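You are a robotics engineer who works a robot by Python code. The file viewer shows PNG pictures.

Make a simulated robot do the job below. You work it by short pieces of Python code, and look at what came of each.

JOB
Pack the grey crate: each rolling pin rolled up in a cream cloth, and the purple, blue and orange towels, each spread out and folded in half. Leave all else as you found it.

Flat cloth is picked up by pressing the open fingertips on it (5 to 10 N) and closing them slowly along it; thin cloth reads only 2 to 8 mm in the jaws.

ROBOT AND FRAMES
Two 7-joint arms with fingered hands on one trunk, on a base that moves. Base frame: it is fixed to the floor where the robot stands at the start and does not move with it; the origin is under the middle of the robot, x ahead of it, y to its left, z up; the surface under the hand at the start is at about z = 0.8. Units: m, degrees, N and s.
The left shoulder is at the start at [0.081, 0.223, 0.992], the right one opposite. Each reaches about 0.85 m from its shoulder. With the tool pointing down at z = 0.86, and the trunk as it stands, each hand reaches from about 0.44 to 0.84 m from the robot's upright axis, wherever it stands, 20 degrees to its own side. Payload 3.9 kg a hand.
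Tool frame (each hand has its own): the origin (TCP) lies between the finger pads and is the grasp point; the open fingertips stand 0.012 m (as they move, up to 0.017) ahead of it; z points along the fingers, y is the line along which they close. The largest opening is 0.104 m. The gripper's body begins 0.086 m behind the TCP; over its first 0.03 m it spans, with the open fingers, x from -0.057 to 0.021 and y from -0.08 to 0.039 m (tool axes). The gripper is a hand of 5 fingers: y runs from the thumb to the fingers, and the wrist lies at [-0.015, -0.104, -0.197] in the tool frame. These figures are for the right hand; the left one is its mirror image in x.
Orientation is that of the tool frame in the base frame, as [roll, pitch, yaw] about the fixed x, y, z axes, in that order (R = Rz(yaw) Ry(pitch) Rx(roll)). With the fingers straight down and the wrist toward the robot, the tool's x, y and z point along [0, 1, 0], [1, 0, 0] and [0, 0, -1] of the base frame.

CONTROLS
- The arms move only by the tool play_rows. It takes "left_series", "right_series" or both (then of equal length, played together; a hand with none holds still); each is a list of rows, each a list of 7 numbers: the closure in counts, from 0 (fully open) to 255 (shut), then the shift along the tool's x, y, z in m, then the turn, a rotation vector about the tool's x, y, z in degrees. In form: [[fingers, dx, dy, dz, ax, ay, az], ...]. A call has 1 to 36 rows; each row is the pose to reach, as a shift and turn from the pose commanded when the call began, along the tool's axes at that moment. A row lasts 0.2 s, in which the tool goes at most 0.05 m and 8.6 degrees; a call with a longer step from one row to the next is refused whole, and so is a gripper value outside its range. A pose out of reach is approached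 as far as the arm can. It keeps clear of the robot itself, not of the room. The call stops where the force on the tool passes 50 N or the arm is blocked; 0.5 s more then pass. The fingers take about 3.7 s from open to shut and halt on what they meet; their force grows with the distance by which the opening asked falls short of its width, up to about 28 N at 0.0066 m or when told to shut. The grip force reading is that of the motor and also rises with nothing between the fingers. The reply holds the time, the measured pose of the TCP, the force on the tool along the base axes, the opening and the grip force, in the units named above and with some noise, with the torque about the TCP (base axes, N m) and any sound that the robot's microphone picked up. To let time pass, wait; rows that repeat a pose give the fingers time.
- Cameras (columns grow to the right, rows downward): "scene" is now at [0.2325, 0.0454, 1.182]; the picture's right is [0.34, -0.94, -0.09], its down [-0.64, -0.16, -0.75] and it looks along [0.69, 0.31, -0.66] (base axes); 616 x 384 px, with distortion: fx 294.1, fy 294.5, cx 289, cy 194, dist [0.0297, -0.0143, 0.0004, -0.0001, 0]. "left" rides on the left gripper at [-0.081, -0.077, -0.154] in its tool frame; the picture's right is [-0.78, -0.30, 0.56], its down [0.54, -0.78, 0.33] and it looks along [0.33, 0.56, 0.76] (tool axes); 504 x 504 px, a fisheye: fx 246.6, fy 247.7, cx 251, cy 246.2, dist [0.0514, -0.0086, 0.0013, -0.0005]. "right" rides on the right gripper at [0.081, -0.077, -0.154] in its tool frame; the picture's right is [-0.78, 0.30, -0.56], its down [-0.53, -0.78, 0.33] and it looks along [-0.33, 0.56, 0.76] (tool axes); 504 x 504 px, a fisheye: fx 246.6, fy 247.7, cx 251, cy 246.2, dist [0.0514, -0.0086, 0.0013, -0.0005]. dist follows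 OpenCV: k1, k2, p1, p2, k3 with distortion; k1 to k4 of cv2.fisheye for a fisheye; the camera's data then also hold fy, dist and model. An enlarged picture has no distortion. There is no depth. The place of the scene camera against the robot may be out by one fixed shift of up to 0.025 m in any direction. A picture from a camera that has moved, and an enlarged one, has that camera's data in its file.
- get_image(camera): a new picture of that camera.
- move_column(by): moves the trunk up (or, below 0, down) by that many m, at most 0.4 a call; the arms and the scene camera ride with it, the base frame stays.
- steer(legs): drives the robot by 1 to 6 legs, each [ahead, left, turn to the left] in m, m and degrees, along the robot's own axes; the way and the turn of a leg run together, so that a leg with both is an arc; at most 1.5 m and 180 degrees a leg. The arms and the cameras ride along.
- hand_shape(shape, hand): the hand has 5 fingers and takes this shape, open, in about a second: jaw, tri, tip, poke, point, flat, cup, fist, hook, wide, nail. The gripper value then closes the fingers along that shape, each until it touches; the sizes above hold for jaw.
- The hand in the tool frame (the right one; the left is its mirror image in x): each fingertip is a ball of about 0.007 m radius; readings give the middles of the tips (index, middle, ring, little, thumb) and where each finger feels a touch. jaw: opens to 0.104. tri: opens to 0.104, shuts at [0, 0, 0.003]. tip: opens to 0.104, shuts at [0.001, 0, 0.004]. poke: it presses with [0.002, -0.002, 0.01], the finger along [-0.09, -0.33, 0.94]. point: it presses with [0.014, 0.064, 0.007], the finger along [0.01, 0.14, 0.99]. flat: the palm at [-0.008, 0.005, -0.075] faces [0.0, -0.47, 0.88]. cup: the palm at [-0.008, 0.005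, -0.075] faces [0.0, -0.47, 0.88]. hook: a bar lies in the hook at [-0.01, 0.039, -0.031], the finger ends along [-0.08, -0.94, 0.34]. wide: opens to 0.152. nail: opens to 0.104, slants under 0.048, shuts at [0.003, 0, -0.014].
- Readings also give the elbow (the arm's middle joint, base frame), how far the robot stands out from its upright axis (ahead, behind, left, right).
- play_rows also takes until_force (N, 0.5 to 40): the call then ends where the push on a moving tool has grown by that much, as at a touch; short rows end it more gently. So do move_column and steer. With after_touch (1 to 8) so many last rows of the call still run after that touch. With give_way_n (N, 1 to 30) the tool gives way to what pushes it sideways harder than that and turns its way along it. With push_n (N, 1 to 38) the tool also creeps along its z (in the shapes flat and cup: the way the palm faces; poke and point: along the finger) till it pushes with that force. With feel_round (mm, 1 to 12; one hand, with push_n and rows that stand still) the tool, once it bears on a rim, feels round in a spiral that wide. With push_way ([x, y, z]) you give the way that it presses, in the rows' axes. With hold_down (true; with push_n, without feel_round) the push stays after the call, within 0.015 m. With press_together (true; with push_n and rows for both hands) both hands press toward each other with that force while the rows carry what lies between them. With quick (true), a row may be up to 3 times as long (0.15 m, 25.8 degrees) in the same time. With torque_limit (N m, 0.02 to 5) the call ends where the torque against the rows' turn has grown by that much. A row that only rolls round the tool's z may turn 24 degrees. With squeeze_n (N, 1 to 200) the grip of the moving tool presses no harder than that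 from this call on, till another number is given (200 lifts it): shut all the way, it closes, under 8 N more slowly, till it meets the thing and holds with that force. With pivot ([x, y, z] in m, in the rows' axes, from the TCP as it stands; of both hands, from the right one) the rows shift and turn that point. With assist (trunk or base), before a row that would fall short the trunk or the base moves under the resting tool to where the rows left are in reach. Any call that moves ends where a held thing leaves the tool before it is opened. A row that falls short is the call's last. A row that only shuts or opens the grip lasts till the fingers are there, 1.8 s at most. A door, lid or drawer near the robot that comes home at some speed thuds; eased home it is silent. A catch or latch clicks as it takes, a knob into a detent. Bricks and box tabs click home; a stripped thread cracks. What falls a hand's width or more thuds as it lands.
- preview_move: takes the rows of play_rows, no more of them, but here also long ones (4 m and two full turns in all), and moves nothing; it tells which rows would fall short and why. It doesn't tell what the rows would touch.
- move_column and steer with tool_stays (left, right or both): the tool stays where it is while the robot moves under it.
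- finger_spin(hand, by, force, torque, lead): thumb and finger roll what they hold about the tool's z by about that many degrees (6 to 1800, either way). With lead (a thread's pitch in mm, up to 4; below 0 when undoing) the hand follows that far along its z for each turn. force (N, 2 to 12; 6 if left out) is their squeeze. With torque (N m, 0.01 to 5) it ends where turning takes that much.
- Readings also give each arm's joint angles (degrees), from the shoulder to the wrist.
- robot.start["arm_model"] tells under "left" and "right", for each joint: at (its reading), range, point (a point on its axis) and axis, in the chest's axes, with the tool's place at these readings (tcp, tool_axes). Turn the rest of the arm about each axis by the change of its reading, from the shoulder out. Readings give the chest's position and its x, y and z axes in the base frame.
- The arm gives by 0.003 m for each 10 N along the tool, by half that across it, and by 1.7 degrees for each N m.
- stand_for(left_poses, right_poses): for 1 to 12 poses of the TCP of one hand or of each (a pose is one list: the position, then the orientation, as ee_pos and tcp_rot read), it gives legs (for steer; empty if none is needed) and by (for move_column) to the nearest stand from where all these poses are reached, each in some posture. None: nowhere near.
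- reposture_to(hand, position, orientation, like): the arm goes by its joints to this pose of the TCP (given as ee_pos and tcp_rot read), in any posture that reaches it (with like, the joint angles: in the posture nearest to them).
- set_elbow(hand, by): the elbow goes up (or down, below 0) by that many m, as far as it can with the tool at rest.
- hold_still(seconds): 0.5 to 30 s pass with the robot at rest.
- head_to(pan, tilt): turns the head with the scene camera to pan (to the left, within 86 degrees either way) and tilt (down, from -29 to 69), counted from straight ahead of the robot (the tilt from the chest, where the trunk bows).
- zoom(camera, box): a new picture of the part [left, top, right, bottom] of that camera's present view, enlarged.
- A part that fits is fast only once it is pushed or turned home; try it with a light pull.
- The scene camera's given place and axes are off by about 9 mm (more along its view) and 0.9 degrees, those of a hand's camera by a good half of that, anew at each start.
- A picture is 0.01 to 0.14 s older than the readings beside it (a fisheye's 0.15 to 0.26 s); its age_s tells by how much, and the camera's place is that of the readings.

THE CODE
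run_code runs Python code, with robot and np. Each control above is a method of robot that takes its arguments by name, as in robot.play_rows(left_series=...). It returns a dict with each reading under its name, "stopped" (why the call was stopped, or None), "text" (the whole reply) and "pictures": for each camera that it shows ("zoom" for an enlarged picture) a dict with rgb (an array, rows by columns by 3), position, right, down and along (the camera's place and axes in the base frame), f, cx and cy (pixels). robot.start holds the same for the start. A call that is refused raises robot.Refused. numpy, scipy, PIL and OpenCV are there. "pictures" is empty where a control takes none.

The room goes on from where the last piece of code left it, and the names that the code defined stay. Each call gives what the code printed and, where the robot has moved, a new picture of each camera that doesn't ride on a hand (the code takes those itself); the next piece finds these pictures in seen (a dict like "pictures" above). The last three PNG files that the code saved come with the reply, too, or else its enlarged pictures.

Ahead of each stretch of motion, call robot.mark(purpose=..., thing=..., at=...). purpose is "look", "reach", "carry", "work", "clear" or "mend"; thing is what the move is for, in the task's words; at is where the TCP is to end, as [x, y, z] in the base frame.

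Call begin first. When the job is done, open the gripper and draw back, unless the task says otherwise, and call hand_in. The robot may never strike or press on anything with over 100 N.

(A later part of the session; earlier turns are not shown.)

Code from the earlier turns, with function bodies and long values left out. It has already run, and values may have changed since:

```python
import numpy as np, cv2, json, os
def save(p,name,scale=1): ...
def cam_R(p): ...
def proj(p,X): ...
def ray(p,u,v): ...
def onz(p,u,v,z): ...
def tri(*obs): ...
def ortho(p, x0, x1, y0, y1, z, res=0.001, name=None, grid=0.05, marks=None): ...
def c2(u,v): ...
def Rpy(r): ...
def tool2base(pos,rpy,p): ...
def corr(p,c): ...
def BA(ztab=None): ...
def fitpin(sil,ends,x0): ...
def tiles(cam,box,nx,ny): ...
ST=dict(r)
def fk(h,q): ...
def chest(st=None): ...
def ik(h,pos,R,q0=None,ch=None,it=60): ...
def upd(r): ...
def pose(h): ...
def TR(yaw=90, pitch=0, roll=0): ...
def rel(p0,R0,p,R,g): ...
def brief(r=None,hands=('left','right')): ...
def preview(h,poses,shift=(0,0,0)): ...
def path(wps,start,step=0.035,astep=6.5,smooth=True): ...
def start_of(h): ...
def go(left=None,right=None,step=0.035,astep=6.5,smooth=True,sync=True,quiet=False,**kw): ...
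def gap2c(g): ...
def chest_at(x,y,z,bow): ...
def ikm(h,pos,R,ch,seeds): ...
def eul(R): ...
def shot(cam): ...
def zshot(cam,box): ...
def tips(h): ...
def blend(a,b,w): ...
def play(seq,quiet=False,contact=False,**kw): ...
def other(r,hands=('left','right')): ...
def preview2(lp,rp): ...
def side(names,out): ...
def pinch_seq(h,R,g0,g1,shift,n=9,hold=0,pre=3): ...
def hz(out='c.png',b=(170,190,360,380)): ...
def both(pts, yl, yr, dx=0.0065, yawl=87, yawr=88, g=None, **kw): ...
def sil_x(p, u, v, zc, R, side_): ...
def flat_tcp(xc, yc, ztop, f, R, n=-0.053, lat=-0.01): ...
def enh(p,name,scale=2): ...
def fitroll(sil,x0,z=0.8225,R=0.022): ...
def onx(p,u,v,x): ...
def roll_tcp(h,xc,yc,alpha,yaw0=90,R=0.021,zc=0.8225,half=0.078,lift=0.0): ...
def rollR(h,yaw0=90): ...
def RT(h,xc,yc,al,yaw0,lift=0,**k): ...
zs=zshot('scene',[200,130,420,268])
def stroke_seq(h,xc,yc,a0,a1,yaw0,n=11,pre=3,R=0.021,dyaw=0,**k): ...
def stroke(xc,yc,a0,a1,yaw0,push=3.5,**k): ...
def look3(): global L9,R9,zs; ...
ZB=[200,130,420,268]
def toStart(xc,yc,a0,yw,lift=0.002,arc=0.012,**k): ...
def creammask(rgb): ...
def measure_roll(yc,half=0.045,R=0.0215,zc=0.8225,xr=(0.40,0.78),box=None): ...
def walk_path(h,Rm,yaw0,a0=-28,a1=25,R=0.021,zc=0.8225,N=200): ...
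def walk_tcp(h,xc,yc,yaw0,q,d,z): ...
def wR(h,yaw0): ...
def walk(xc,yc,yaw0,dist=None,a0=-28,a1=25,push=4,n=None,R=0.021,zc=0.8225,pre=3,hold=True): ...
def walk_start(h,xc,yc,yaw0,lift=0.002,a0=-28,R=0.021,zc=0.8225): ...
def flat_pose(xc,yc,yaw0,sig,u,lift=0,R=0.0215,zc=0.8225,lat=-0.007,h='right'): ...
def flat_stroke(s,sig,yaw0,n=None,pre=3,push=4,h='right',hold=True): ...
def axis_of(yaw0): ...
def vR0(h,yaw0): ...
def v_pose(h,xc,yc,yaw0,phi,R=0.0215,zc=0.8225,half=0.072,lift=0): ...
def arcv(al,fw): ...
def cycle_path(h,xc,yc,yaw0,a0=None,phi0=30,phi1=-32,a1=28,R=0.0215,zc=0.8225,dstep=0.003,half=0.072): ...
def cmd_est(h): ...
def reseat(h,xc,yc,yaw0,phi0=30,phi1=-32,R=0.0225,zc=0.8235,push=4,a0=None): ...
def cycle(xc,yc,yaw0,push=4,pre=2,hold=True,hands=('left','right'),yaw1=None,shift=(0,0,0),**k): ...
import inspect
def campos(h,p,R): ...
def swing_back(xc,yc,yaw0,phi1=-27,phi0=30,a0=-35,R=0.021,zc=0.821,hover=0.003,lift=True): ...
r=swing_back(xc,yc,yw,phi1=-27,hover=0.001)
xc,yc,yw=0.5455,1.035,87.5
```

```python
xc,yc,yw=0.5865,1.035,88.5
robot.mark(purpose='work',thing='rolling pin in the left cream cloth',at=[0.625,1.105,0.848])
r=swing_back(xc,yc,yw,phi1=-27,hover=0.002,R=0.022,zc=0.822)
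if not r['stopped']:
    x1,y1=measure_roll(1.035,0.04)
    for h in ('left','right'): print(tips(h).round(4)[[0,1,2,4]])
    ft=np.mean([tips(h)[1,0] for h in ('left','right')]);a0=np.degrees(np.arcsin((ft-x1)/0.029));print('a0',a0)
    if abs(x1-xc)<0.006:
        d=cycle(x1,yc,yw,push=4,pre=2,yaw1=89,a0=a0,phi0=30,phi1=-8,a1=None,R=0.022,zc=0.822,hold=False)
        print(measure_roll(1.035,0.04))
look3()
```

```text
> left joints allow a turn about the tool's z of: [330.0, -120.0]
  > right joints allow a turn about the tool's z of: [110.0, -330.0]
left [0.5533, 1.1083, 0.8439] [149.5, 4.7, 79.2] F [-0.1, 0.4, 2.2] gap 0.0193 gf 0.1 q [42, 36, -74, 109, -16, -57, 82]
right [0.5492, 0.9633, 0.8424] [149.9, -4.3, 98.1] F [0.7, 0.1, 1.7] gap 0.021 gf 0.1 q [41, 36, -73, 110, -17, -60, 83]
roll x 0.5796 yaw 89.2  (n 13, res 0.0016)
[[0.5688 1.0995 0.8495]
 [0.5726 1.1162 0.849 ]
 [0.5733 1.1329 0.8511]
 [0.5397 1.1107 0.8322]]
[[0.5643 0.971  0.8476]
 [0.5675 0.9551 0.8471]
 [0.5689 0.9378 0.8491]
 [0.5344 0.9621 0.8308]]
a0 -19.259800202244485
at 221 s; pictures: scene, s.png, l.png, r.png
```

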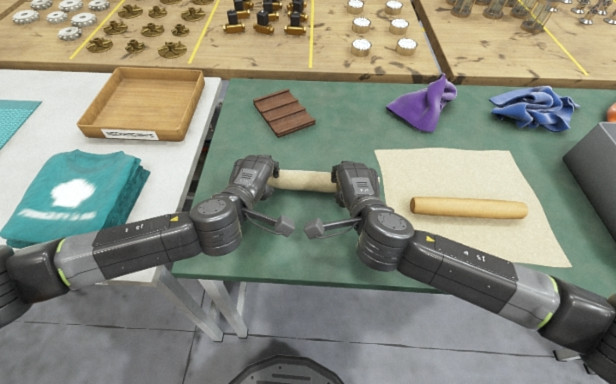

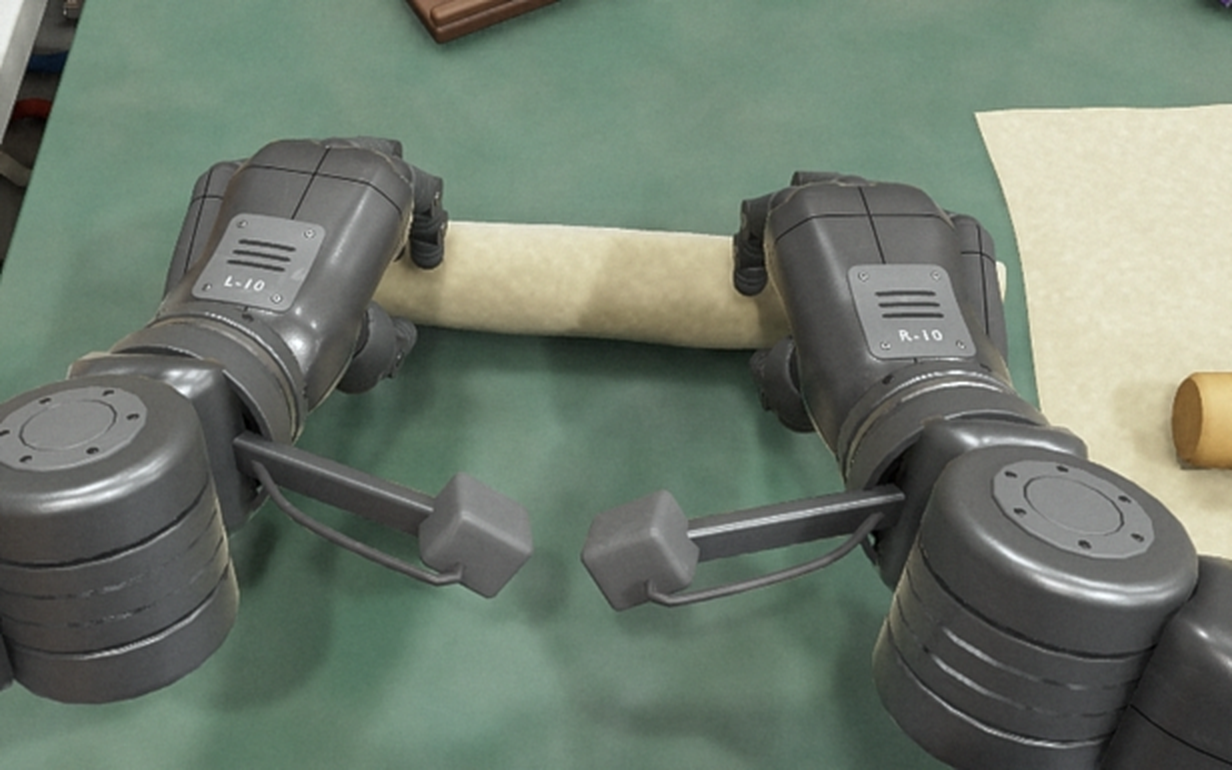

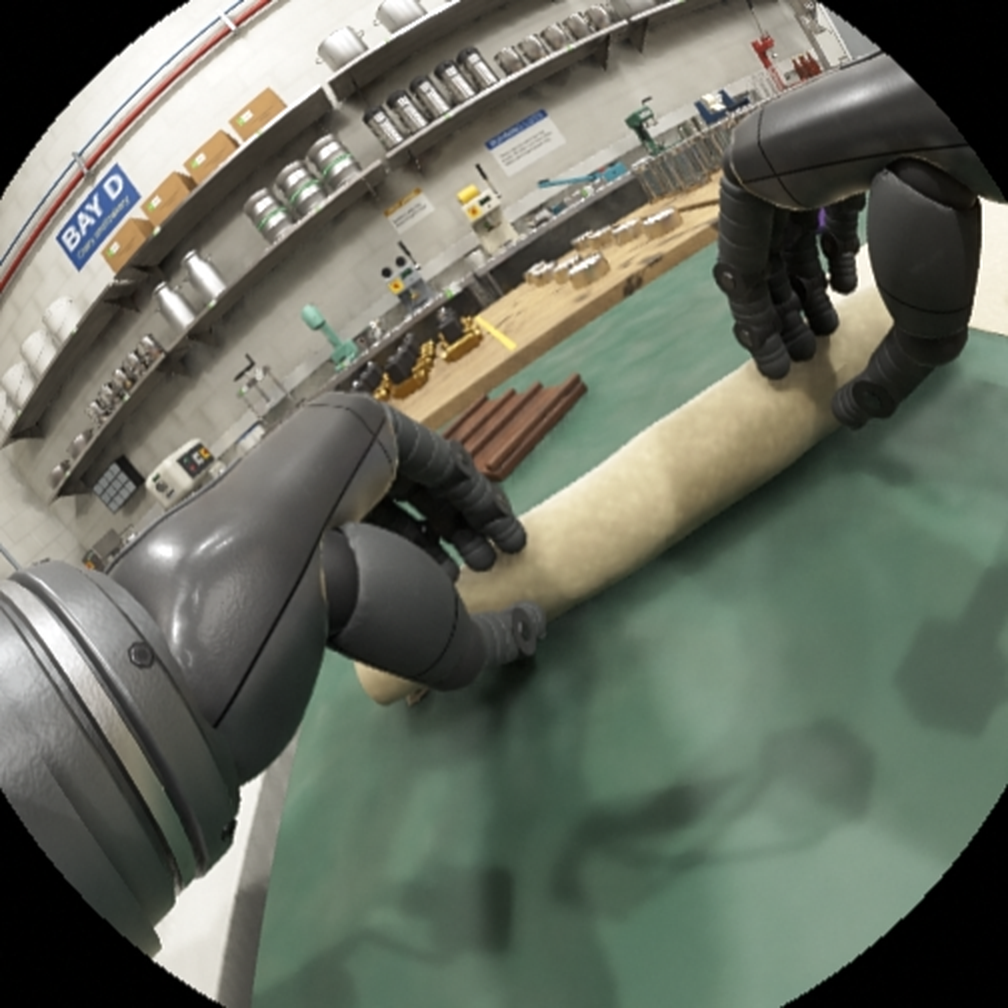

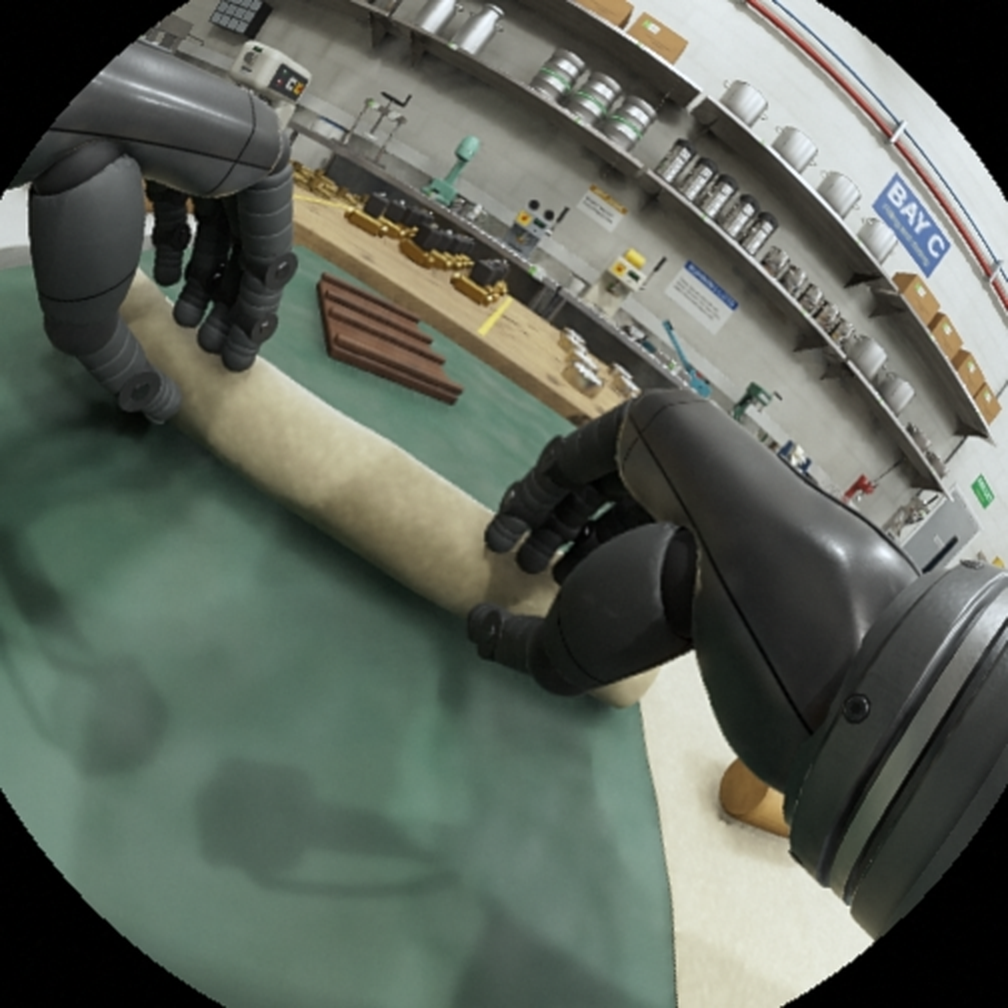

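```python
xc,yc,yw=0.5800,1.035,88.5
P={h:cycle_path(h,xc,yc,yw,a0=-19,phi0=30,phi1=-25,a1=None,R=0.023,zc=0.822)[0] for h in ('left','right')}
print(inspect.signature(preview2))
print(P['left'][-1][0])
try:
    print(preview2([P['left'][-1]],[P['right'][-1]]))
except Exception as e: print(e)
```

```text
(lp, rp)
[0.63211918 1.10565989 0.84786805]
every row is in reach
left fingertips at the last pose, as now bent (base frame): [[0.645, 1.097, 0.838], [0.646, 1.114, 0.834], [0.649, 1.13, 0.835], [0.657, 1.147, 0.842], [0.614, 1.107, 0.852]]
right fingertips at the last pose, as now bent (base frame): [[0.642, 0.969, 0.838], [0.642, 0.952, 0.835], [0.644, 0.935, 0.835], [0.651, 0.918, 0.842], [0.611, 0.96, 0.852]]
at 221 s; pictures: scene
```

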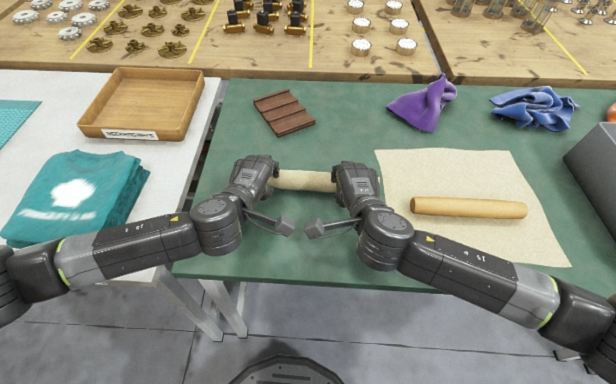

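```python
d=cycle(xc,yc,yw,push=4,pre=1,yaw1=89,a0=-19,phi0=30,phi1=-25,a1=None,R=0.023,zc=0.822,hold=False)
print(measure_roll(1.035,0.04))
look3()
```

```text
> left joints allow a turn about the tool's z of: [40.0, -50.0]
  > right joints allow a turn about the tool's z of: [50.0, -50.0]
left [0.6309, 1.105, 0.8427] [-154.6, 11.0, 87.8] F [-0.1, 1.4, 3.4] gap 0.0199 gf 0.0 q [70, 13, -69, 50, 66, -73, 33]
right [0.6288, 0.9629, 0.8422] [-154.4, -10.9, 90.6] F [-1.3, -0.9, 4.4] gap 0.0213 gf 0.1 q [69, 14, -67, 52, 65, -74, 33]
   off left [-0.     -0.0013 -0.0025]
   off right [ 0.0006  0.0014 -0.0019]
rolled 0.0368 expected x 0.6168
roll x 0.6164 yaw 89.6  (n 13, res 0.0015)
(np.float64(0.6163927330324012), np.float64(89.60399068285919))
at 226 s; pictures: scene, s.png, l.png, r.png
```

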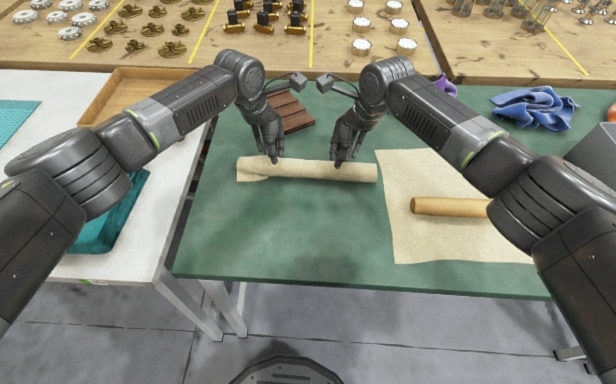

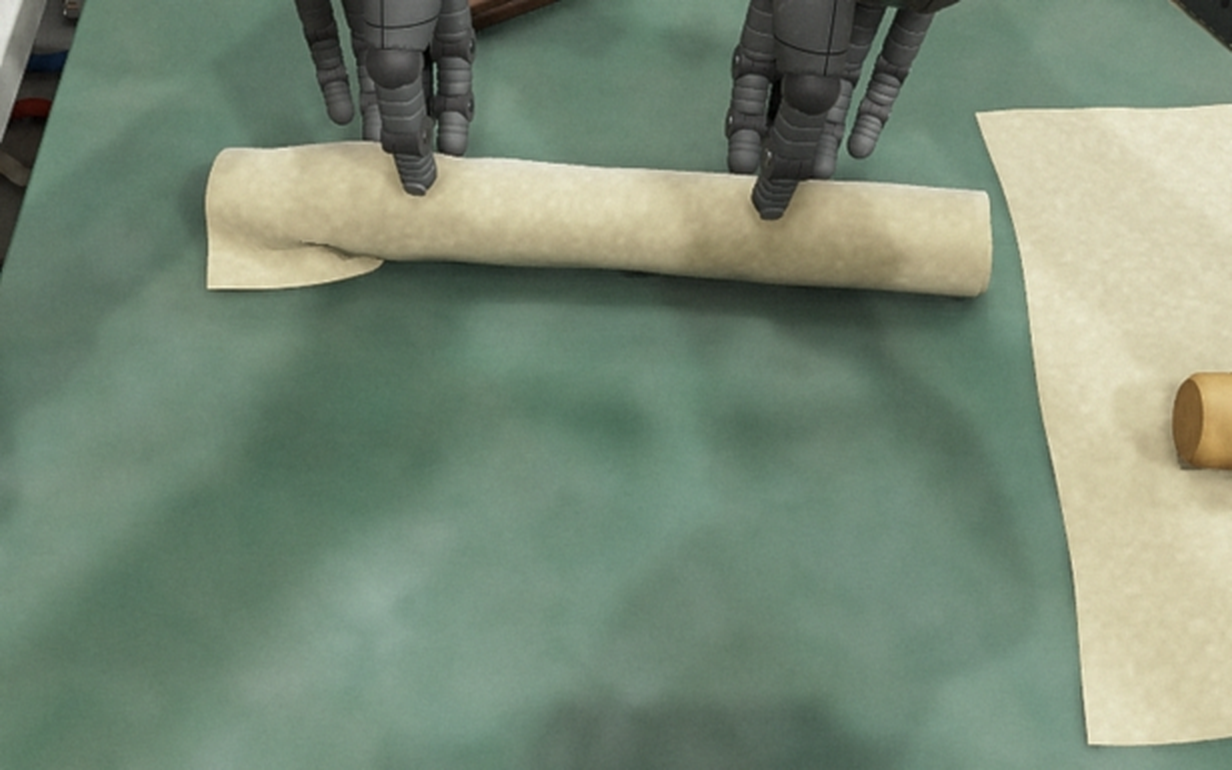

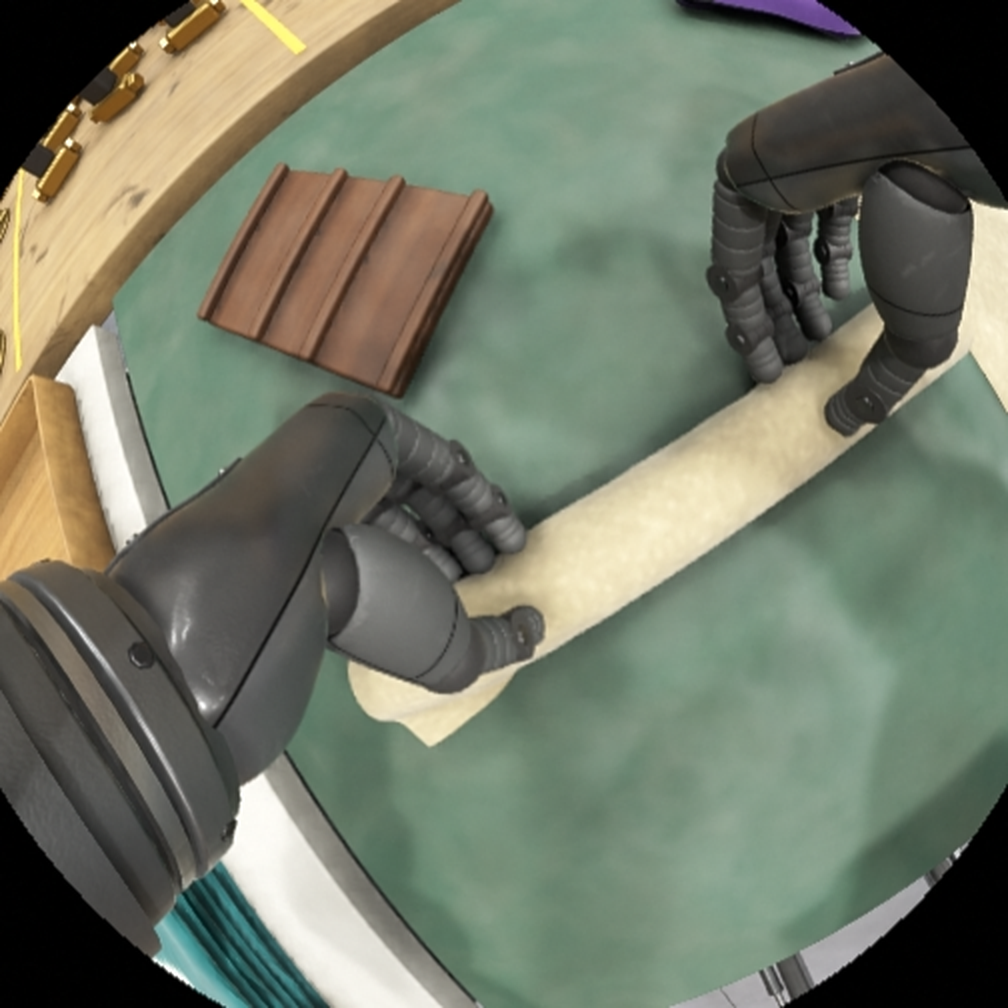

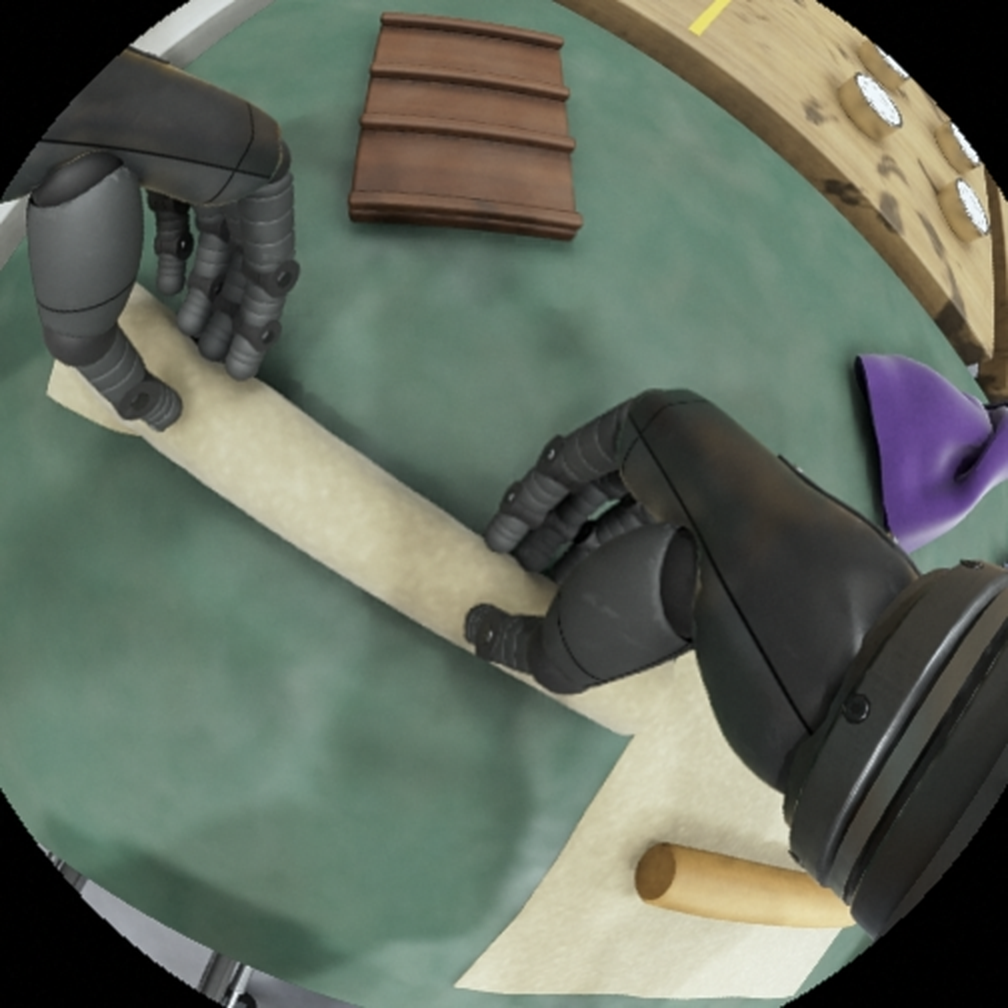

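```python
robot.mark(purpose='clear',thing='rolled-up left rolling pin',at=[0.41,1.175,0.89])
bx,by=ST['robot x, y, heading'][:2];print(ST['robot x, y, heading'])
W={}
for h,s in (('left',1),('right',-1)):
    cmd_est(h);p,R=pose(h);Rp=TR(92.5,0.5)
    W[h]=[(p+[0,0,0.006],R,gap2c(0.028),1),(p+[-0.002,s*0.002,0.022],R,gap2c(0.034),1),(np.array([0.58,by+s*0.10,0.895]),blend(R,Rp,0.3),gap2c(0.045),2),(np.array([bx+0.358-s*0.006,by+s*0.13,0.885]),Rp,gap2c(0.055),5)]
print(preview2([W['left'][-1][:2]],[W['right'][-1][:2]]))
r=go(left=W['left'],right=W['right'],sync=False)
zs=zshot('scene',ZB);save(zs,'s.png',2)
```

```text
[0.0402, 1.0458, -0.2]
every row is in reach
left fingertips at the last pose, as now bent (base frame): [[0.409, 1.172, 0.879], [0.408, 1.189, 0.879], [0.408, 1.205, 0.883], [0.409, 1.221, 0.896], [0.373, 1.176, 0.88]]
right fingertips at the last pose, as now bent (base frame): [[0.42, 0.922, 0.878], [0.421, 0.905, 0.879], [0.422, 0.888, 0.883], [0.424, 0.873, 0.895], [0.385, 0.915, 0.879]]
  > left joints allow a turn about the tool's z of: [260.0, -20.0]
  > right joints allow a turn about the tool's z of: [80.0, -250.0]
left [0.3912, 1.177, 0.8829] [179.3, -0.2, 92.2] F [0.2, 0.4, -0.1] gap 0.0543 gf 0.0 q [56, 46, -80, 138, 24, -96, 86]
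right [0.4035, 0.9152, 0.8829] [179.1, 0.3, 92.4] F [0.2, -0.2, -0.1] gap 0.054 gf 0.0 q [56, 46, -78, 136, 25, -92, 80]
   off left [-0.001   0.0012 -0.0021]
   off right [-0.0007 -0.0006 -0.0021]
at 229 s; pictures: scene, s.png
```

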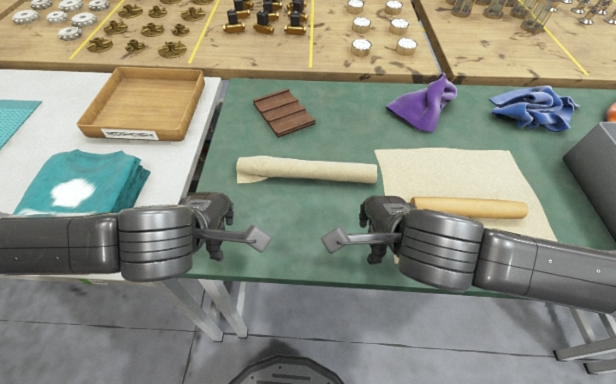

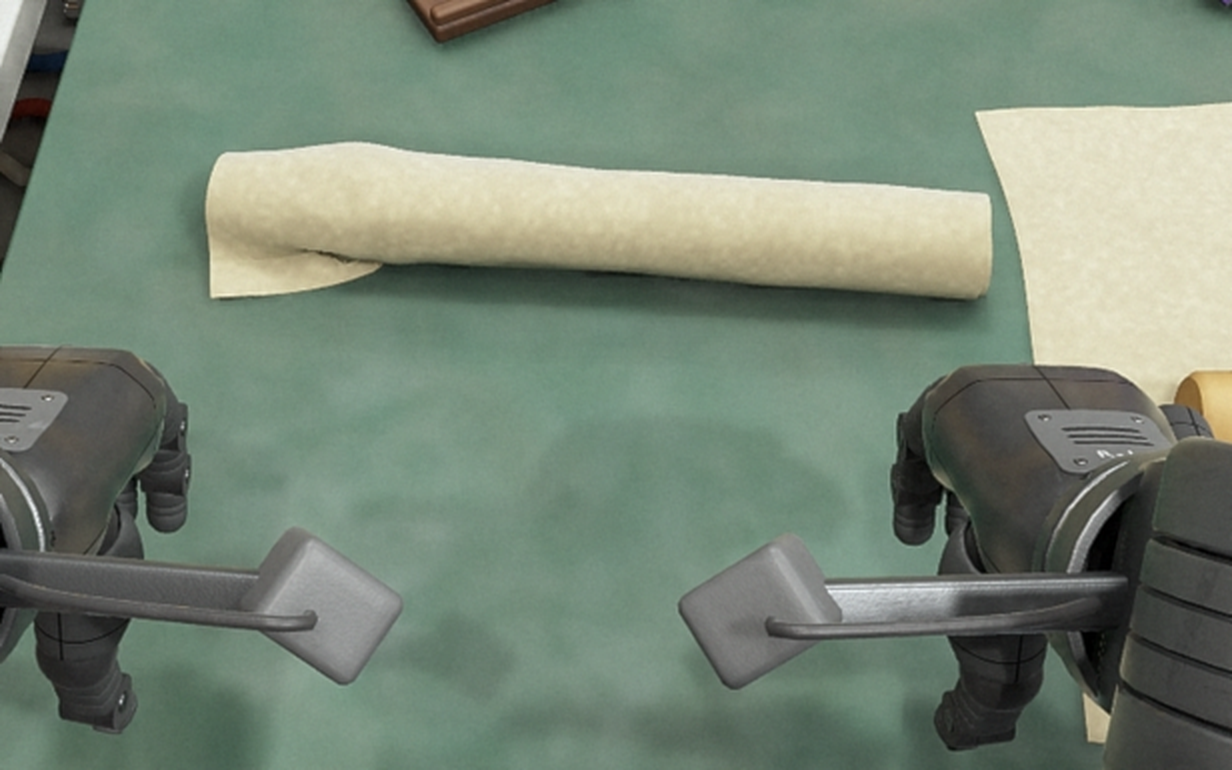

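```python
print(ST['left_elbow'],ST['right_elbow'])
robot.mark(purpose='reach',thing='near edge of the right cream cloth',at=[0.452,0.808,0.885])
r=other(robot.steer(legs=[[0.058,-0.368,0]]));brief(r);print(ST['robot x, y, heading'])
s=shot('scene');save(s,'full.png',2)
L9=shot('left');R9=shot('right');save(L9,'l.png',2);save(R9,'r.png',2)
```

```text
[0.257, 1.488, 1.054] [0.254, 0.598, 1.051]
left [0.4468, 0.8104, 0.8828] [179.3, -0.2, 92.0] F [0.3, 0.1, -0.3] gap 0.0543 gf 0.1 q [56, 46, -80, 138, 24, -96, 86]
right [0.4585, 0.5493, 0.8824] [179.2, 0.2, 92.2] F [0.1, 0.1, -0.1] gap 0.054 gf 0.2 q [56, 46, -78, 136, 25, -92, 80]
[0.0937, 0.6749, -0.4]
at 232 s; pictures: scene, full.png, l.png, r.png
```

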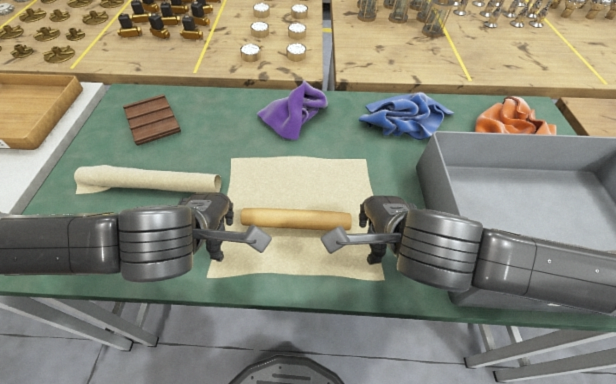

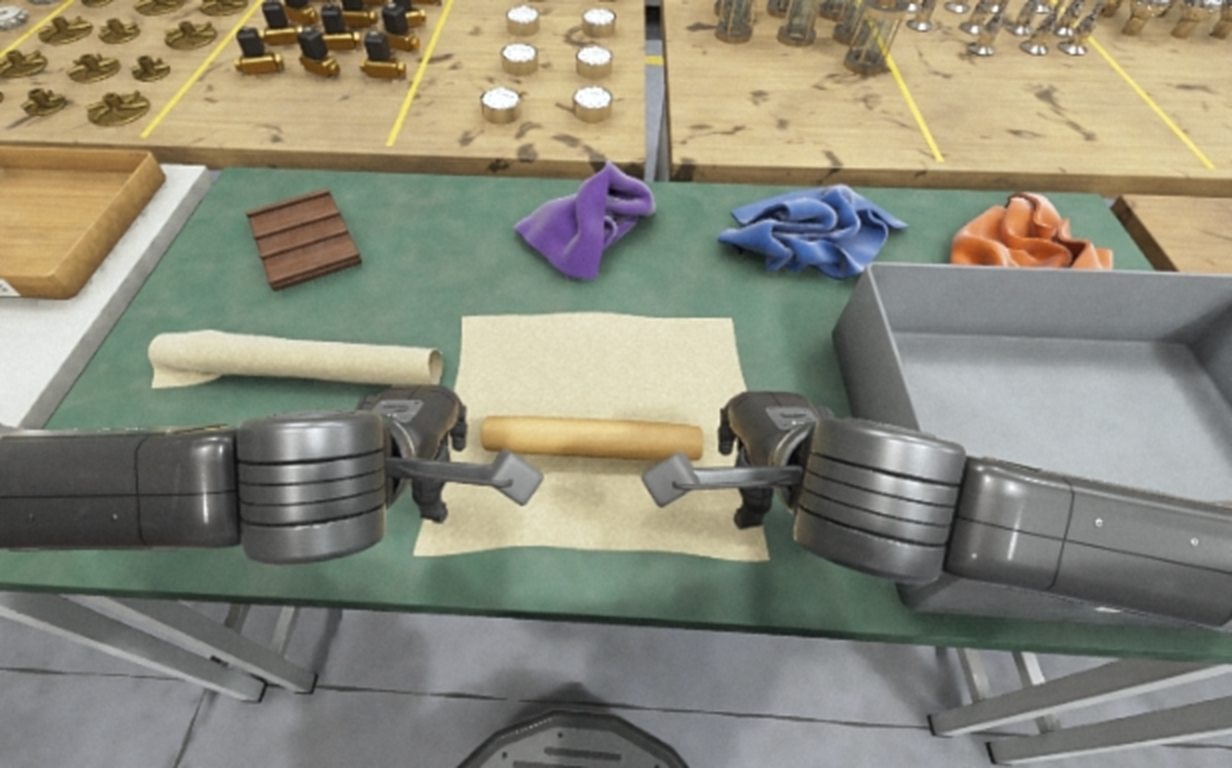

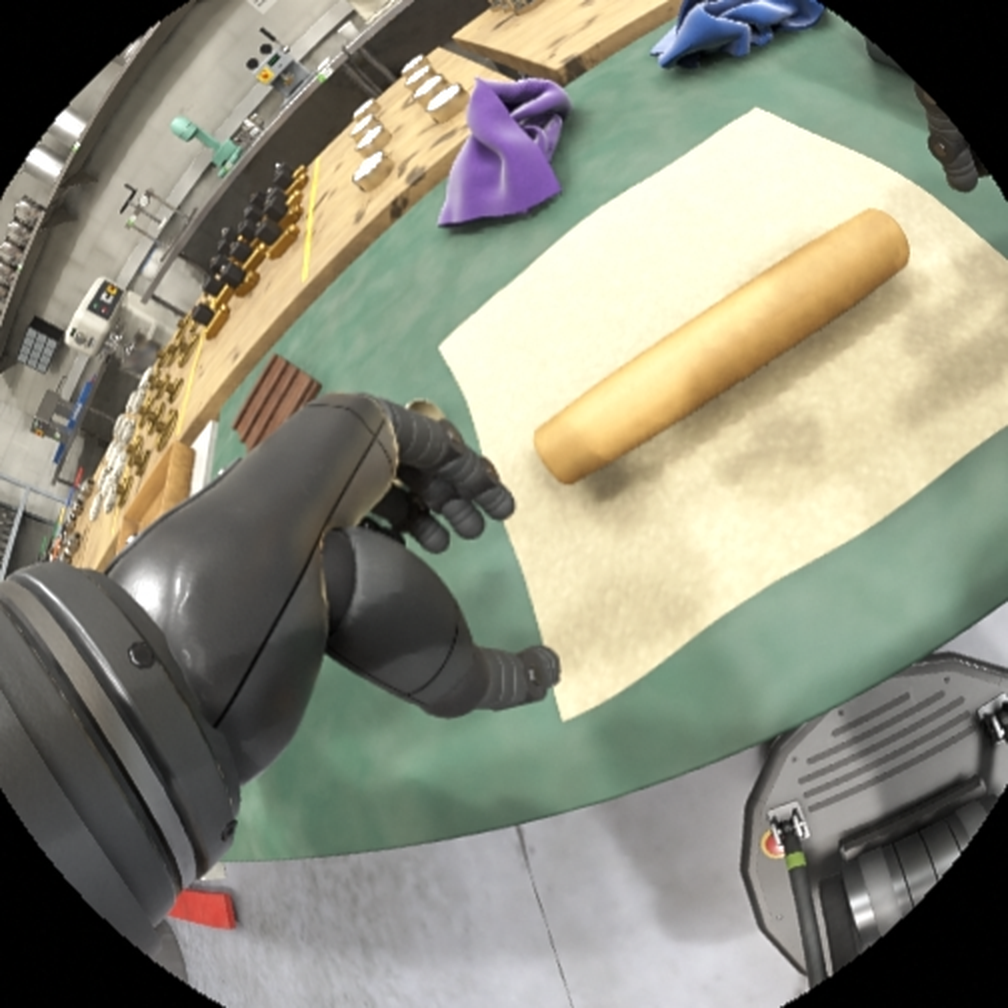

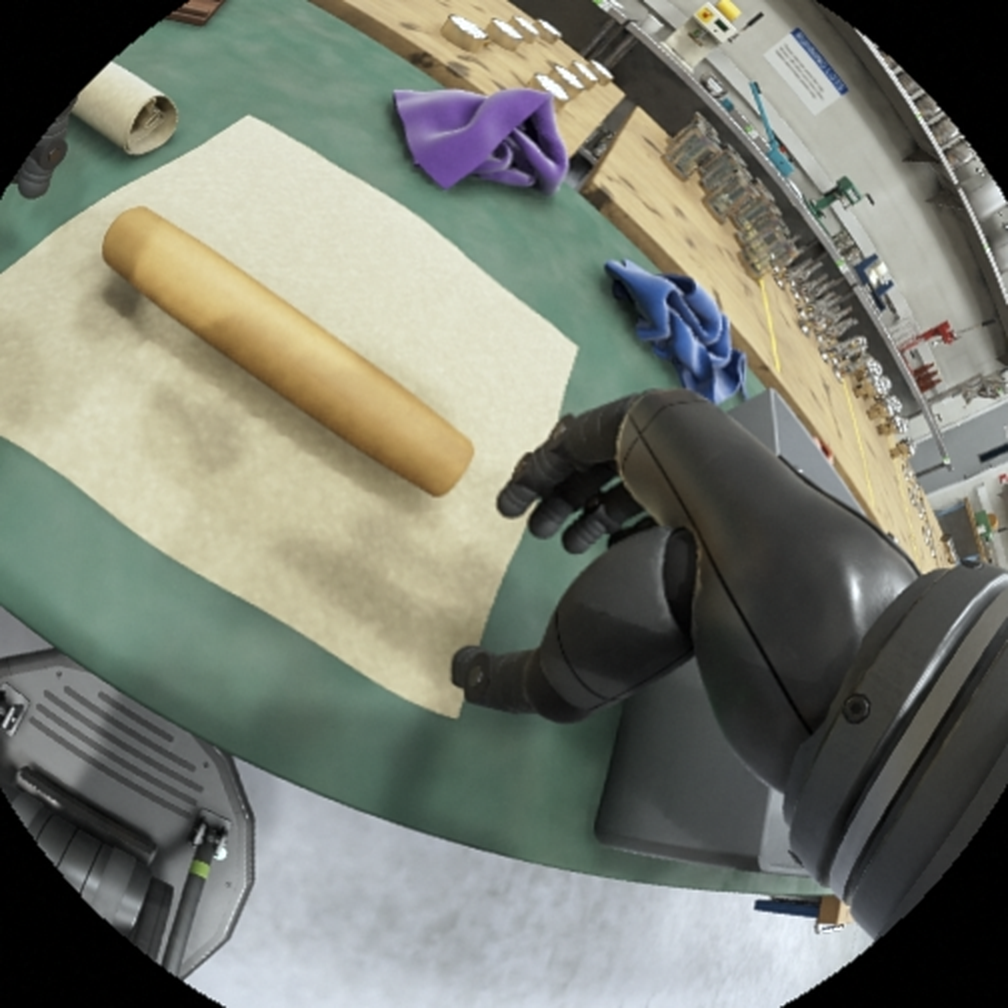

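```python
zs=zshot('scene',[190,140,410,290]);save(zs,'s.png',2)
ortho(zs,0.36,0.76,0.46,0.90,0.801,0.0005,'o.png')
print('corner L',onz(L9,*c2(563,721),0.801).round(4),onz(s,*c2(414,555),0.801).round(4))
print('corner R',onz(R9,*c2(458,718),0.801).round(4),onz(s,*c2(769,561),0.801).round(4))
for u,v in [(600,706),(640,682),(700,632)]: print('L edge',onz(L9,*c2(u,v),0.801).round(4))
for u,v in [(420,706),(380,684),(320,646)]: print('R edge',onz(R9,*c2(u,v),0.801).round(4))
for u,v in [(483,433),(702,442)]: print('pin end',onz(s,*c2(u,v),0.8215).round(4))
zr=zshot('right',[40,25,110,95]);save(zr,'r.png',1)
```

```text
corner L [0.4028 0.8475 0.801 ] [0.4018 0.8466 0.801 ]
corner R [0.4211 0.5042 0.801 ] [0.4191 0.506  0.801 ]
L edge [0.4031 0.8254 0.801 ]
L edge [0.4064 0.8017 0.801 ]
L edge [0.4162 0.7654 0.801 ]
R edge [0.4182 0.5264 0.801 ]
R edge [0.4191 0.55   0.801 ]
R edge [0.4214 0.5843 0.801 ]
pin end [0.5301 0.7981 0.8215]
pin end [0.5345 0.5665 0.8215]
at 232 s; pictures: s.png, o.png, r.png
```

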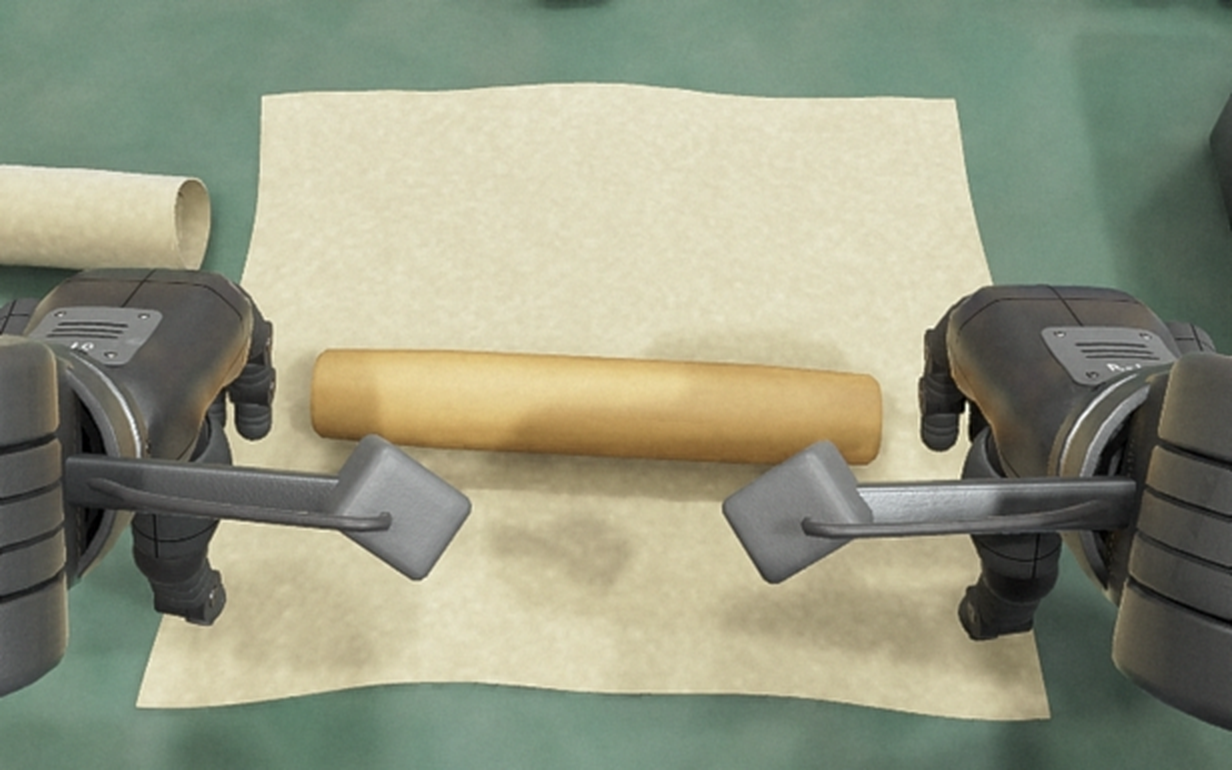

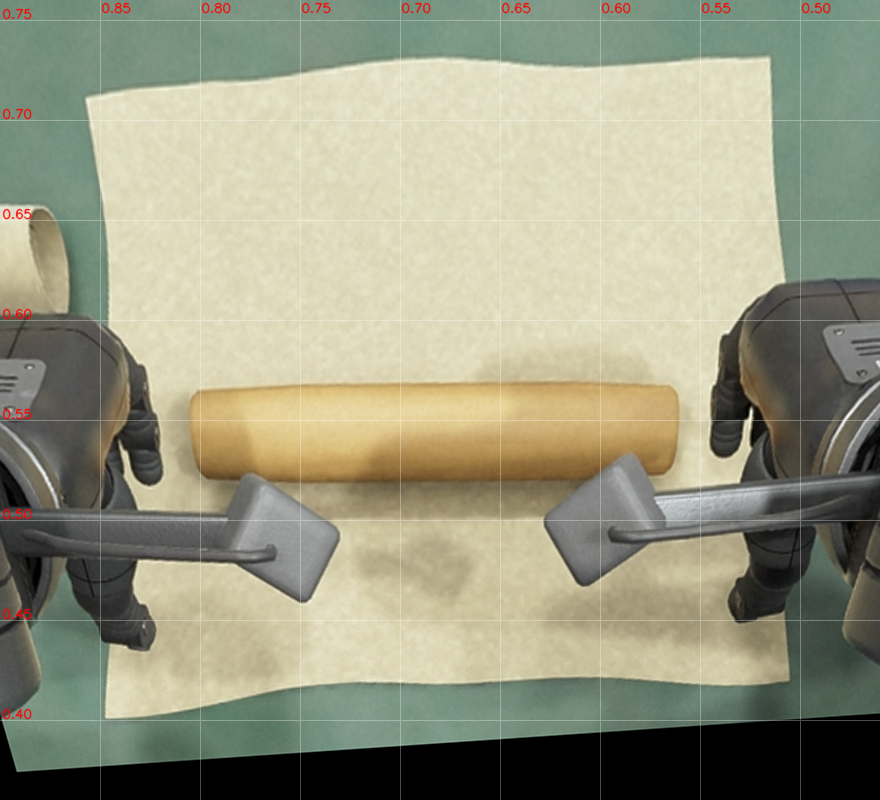

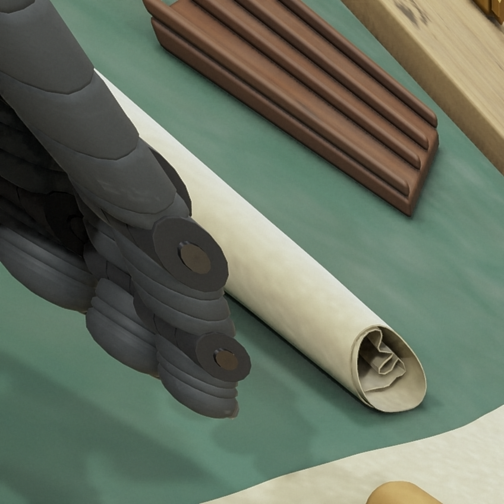

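```python
robot.mark(purpose='reach',thing='near edge of the right cream cloth',at=[0.4495,0.812,0.8125])
Rp=TR(92,0.5)
r=go(left=[(np.array([0.4495,0.812,0.835]),Rp,None,2),(np.array([0.4495,0.812,0.8145]),Rp,None,2)],right=[(np.array([0.463,0.552,0.835]),Rp,None,2),(np.array([0.463,0.552,0.8145]),Rp,None,2)])
print(tips('left').round(4),tips('right').round(4))
L9=shot('left');R9=shot('right');save(L9,'l.png',2);save(R9,'r.png',2)
print(ST['left_elbow'],ST['right_elbow'])
```

```text
> left joints allow a turn about the tool's z of: [260.0, -80.0]
  > right joints allow a turn about the tool's z of: [40.0, -250.0]
left [0.4491, 0.8124, 0.8141] [179.3, -0.2, 92.0] F [0.2, 0.3, 0.1] gap 0.0543 gf 0.1 q [48, 46, -85, 131, 13, -87, 87]
right [0.4625, 0.5526, 0.8146] [179.2, 0.3, 92.2] F [0.0, -0.1, 0.0] gap 0.0543 gf 0.0 q [48, 44, -82, 128, 14, -83, 80]
[[0.4832 0.8078 0.811 ]
 [0.4828 0.8246 0.8105]
 [0.4836 0.8409 0.8137]
 [0.4852 0.8555 0.8277]
 [0.4141 0.8114 0.8112]] [[0.4968 0.5596 0.8112]
 [0.4969 0.5428 0.8111]
 [0.4988 0.5263 0.8152]
 [0.5009 0.511  0.8272]
 [0.4276 0.5503 0.8122]]
[0.294, 1.122, 1.027] [0.291, 0.238, 1.022]
at 233 s; pictures: scene, l.png, r.png
```

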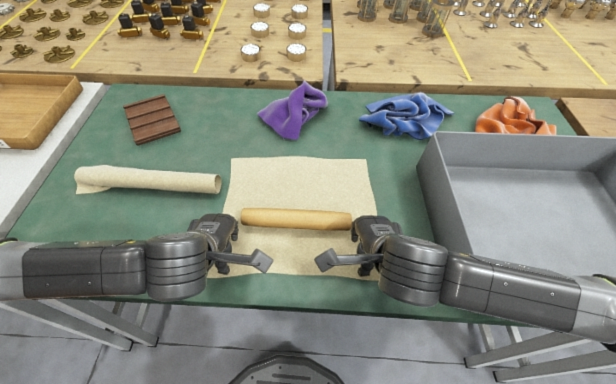

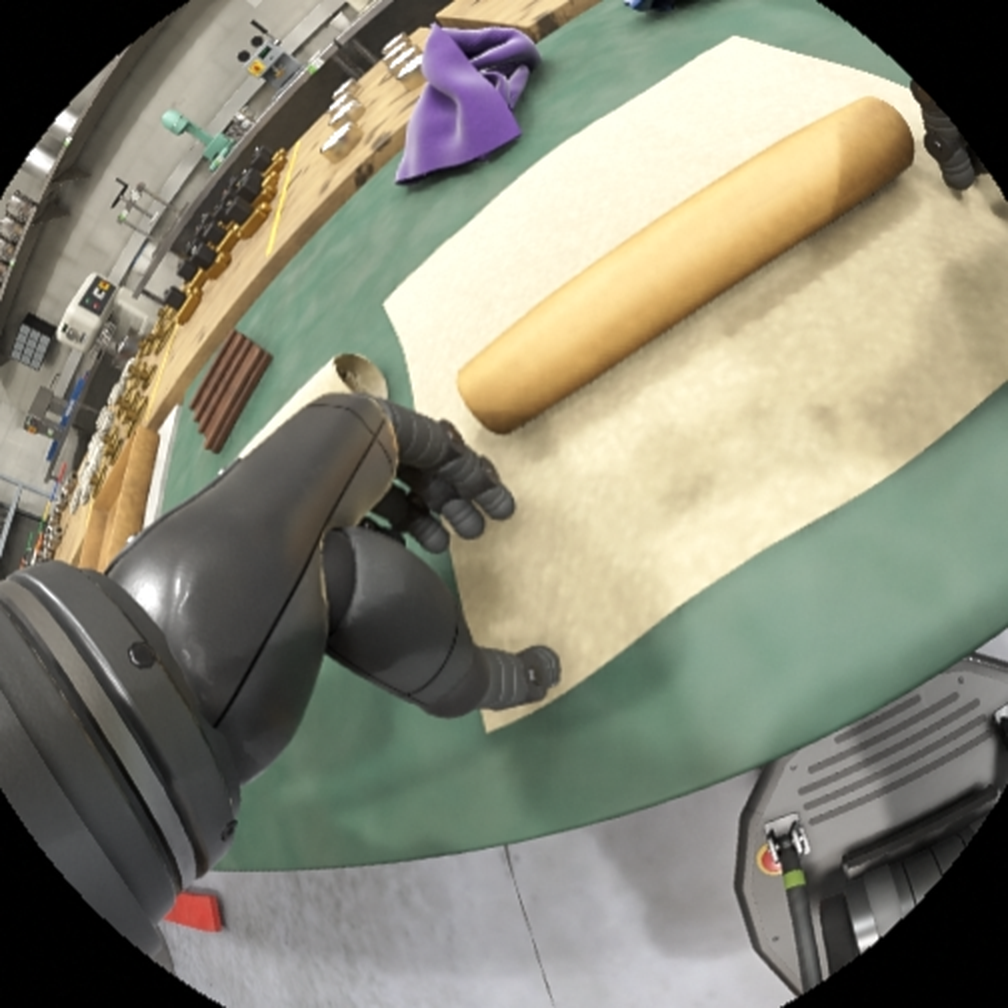

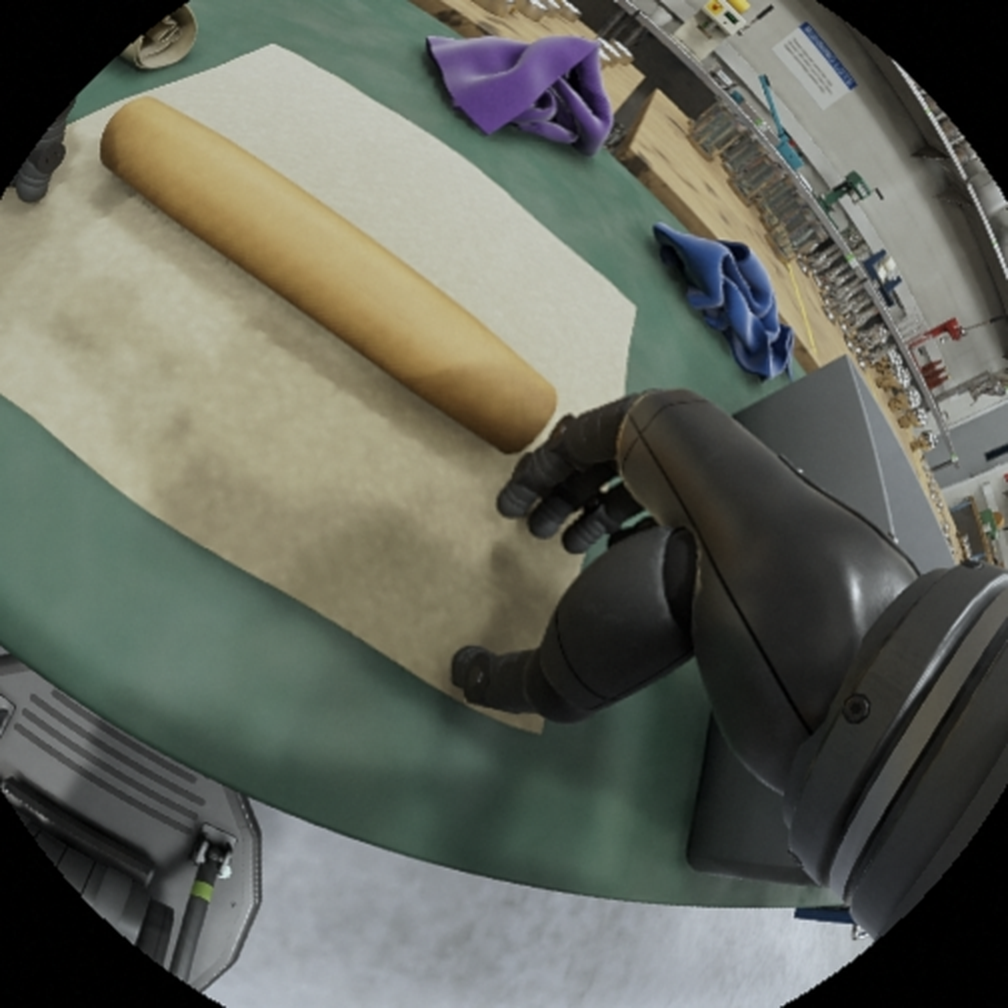

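```python
robot.mark(purpose='work',thing='near edge of the right cream cloth',at=[0.477,0.812,0.812])
for h,dx in (('left',0.001),('right',0.002)):
    pass
seq={}
for h,dx in (('left',0.001),('right',0.0018)):
    s_=pinch_seq(h,Rp,0.055,0.0,0.0265,n=14,hold=2,pre=3)
    seq[h]=[(p+[dx,0,-0.0012],R,g) for p,R,g in s_]
r=play(seq,push_n=7,squeeze_n=12)
print(tips('left').round(4),tips('right').round(4))
ZB=[190,120,410,257]
look3()
```

```text
STOPPED: stopped in row 18 (right hand): the held thing left the tool; the commanded pose is now the measured one
  > right_touch: [[0.0139, 0.0277, -0.016], -, -, -, -]
  > left joints allow a turn about the tool's z of: [250.0, -40.0]
  > right joints allow a turn about the tool's z of: [90.0, -240.0]
  > stopped in row 18 (right hand): the held thing left the tool; the commanded pose is now the measured one
left [0.4755, 0.8129, 0.8103] [179.3, 0.2, 91.9] F [-0.2, 0.3, 2.3] gap 0.0137 gf 12.5 q [50, 46, -83, 126, 15, -83, 85]
right [0.4896, 0.5533, 0.81] [179.4, -0.3, 92.2] F [-0.4, -0.2, 2.2] gap 0.0112 gf 12.0 q [49, 43, -80, 123, 17, -80, 78]
   off left [-0.0012 -0.0003 -0.0027]
   off right [-0.0013 -0.0001 -0.0034]
[[0.4856 0.8069 0.8085]
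 [0.4846 0.8244 0.8077]
 [0.4855 0.8411 0.8098]
 [0.4862 0.8548 0.8226]
 [0.4725 0.8117 0.8111]] [[0.4984 0.5599 0.8085]
 [0.4997 0.5424 0.808 ]
 [0.5002 0.5258 0.8092]
 [0.5017 0.5109 0.8224]
 [0.4887 0.5546 0.811 ]]
at 238 s; pictures: scene, s.png, l.png, r.png
```

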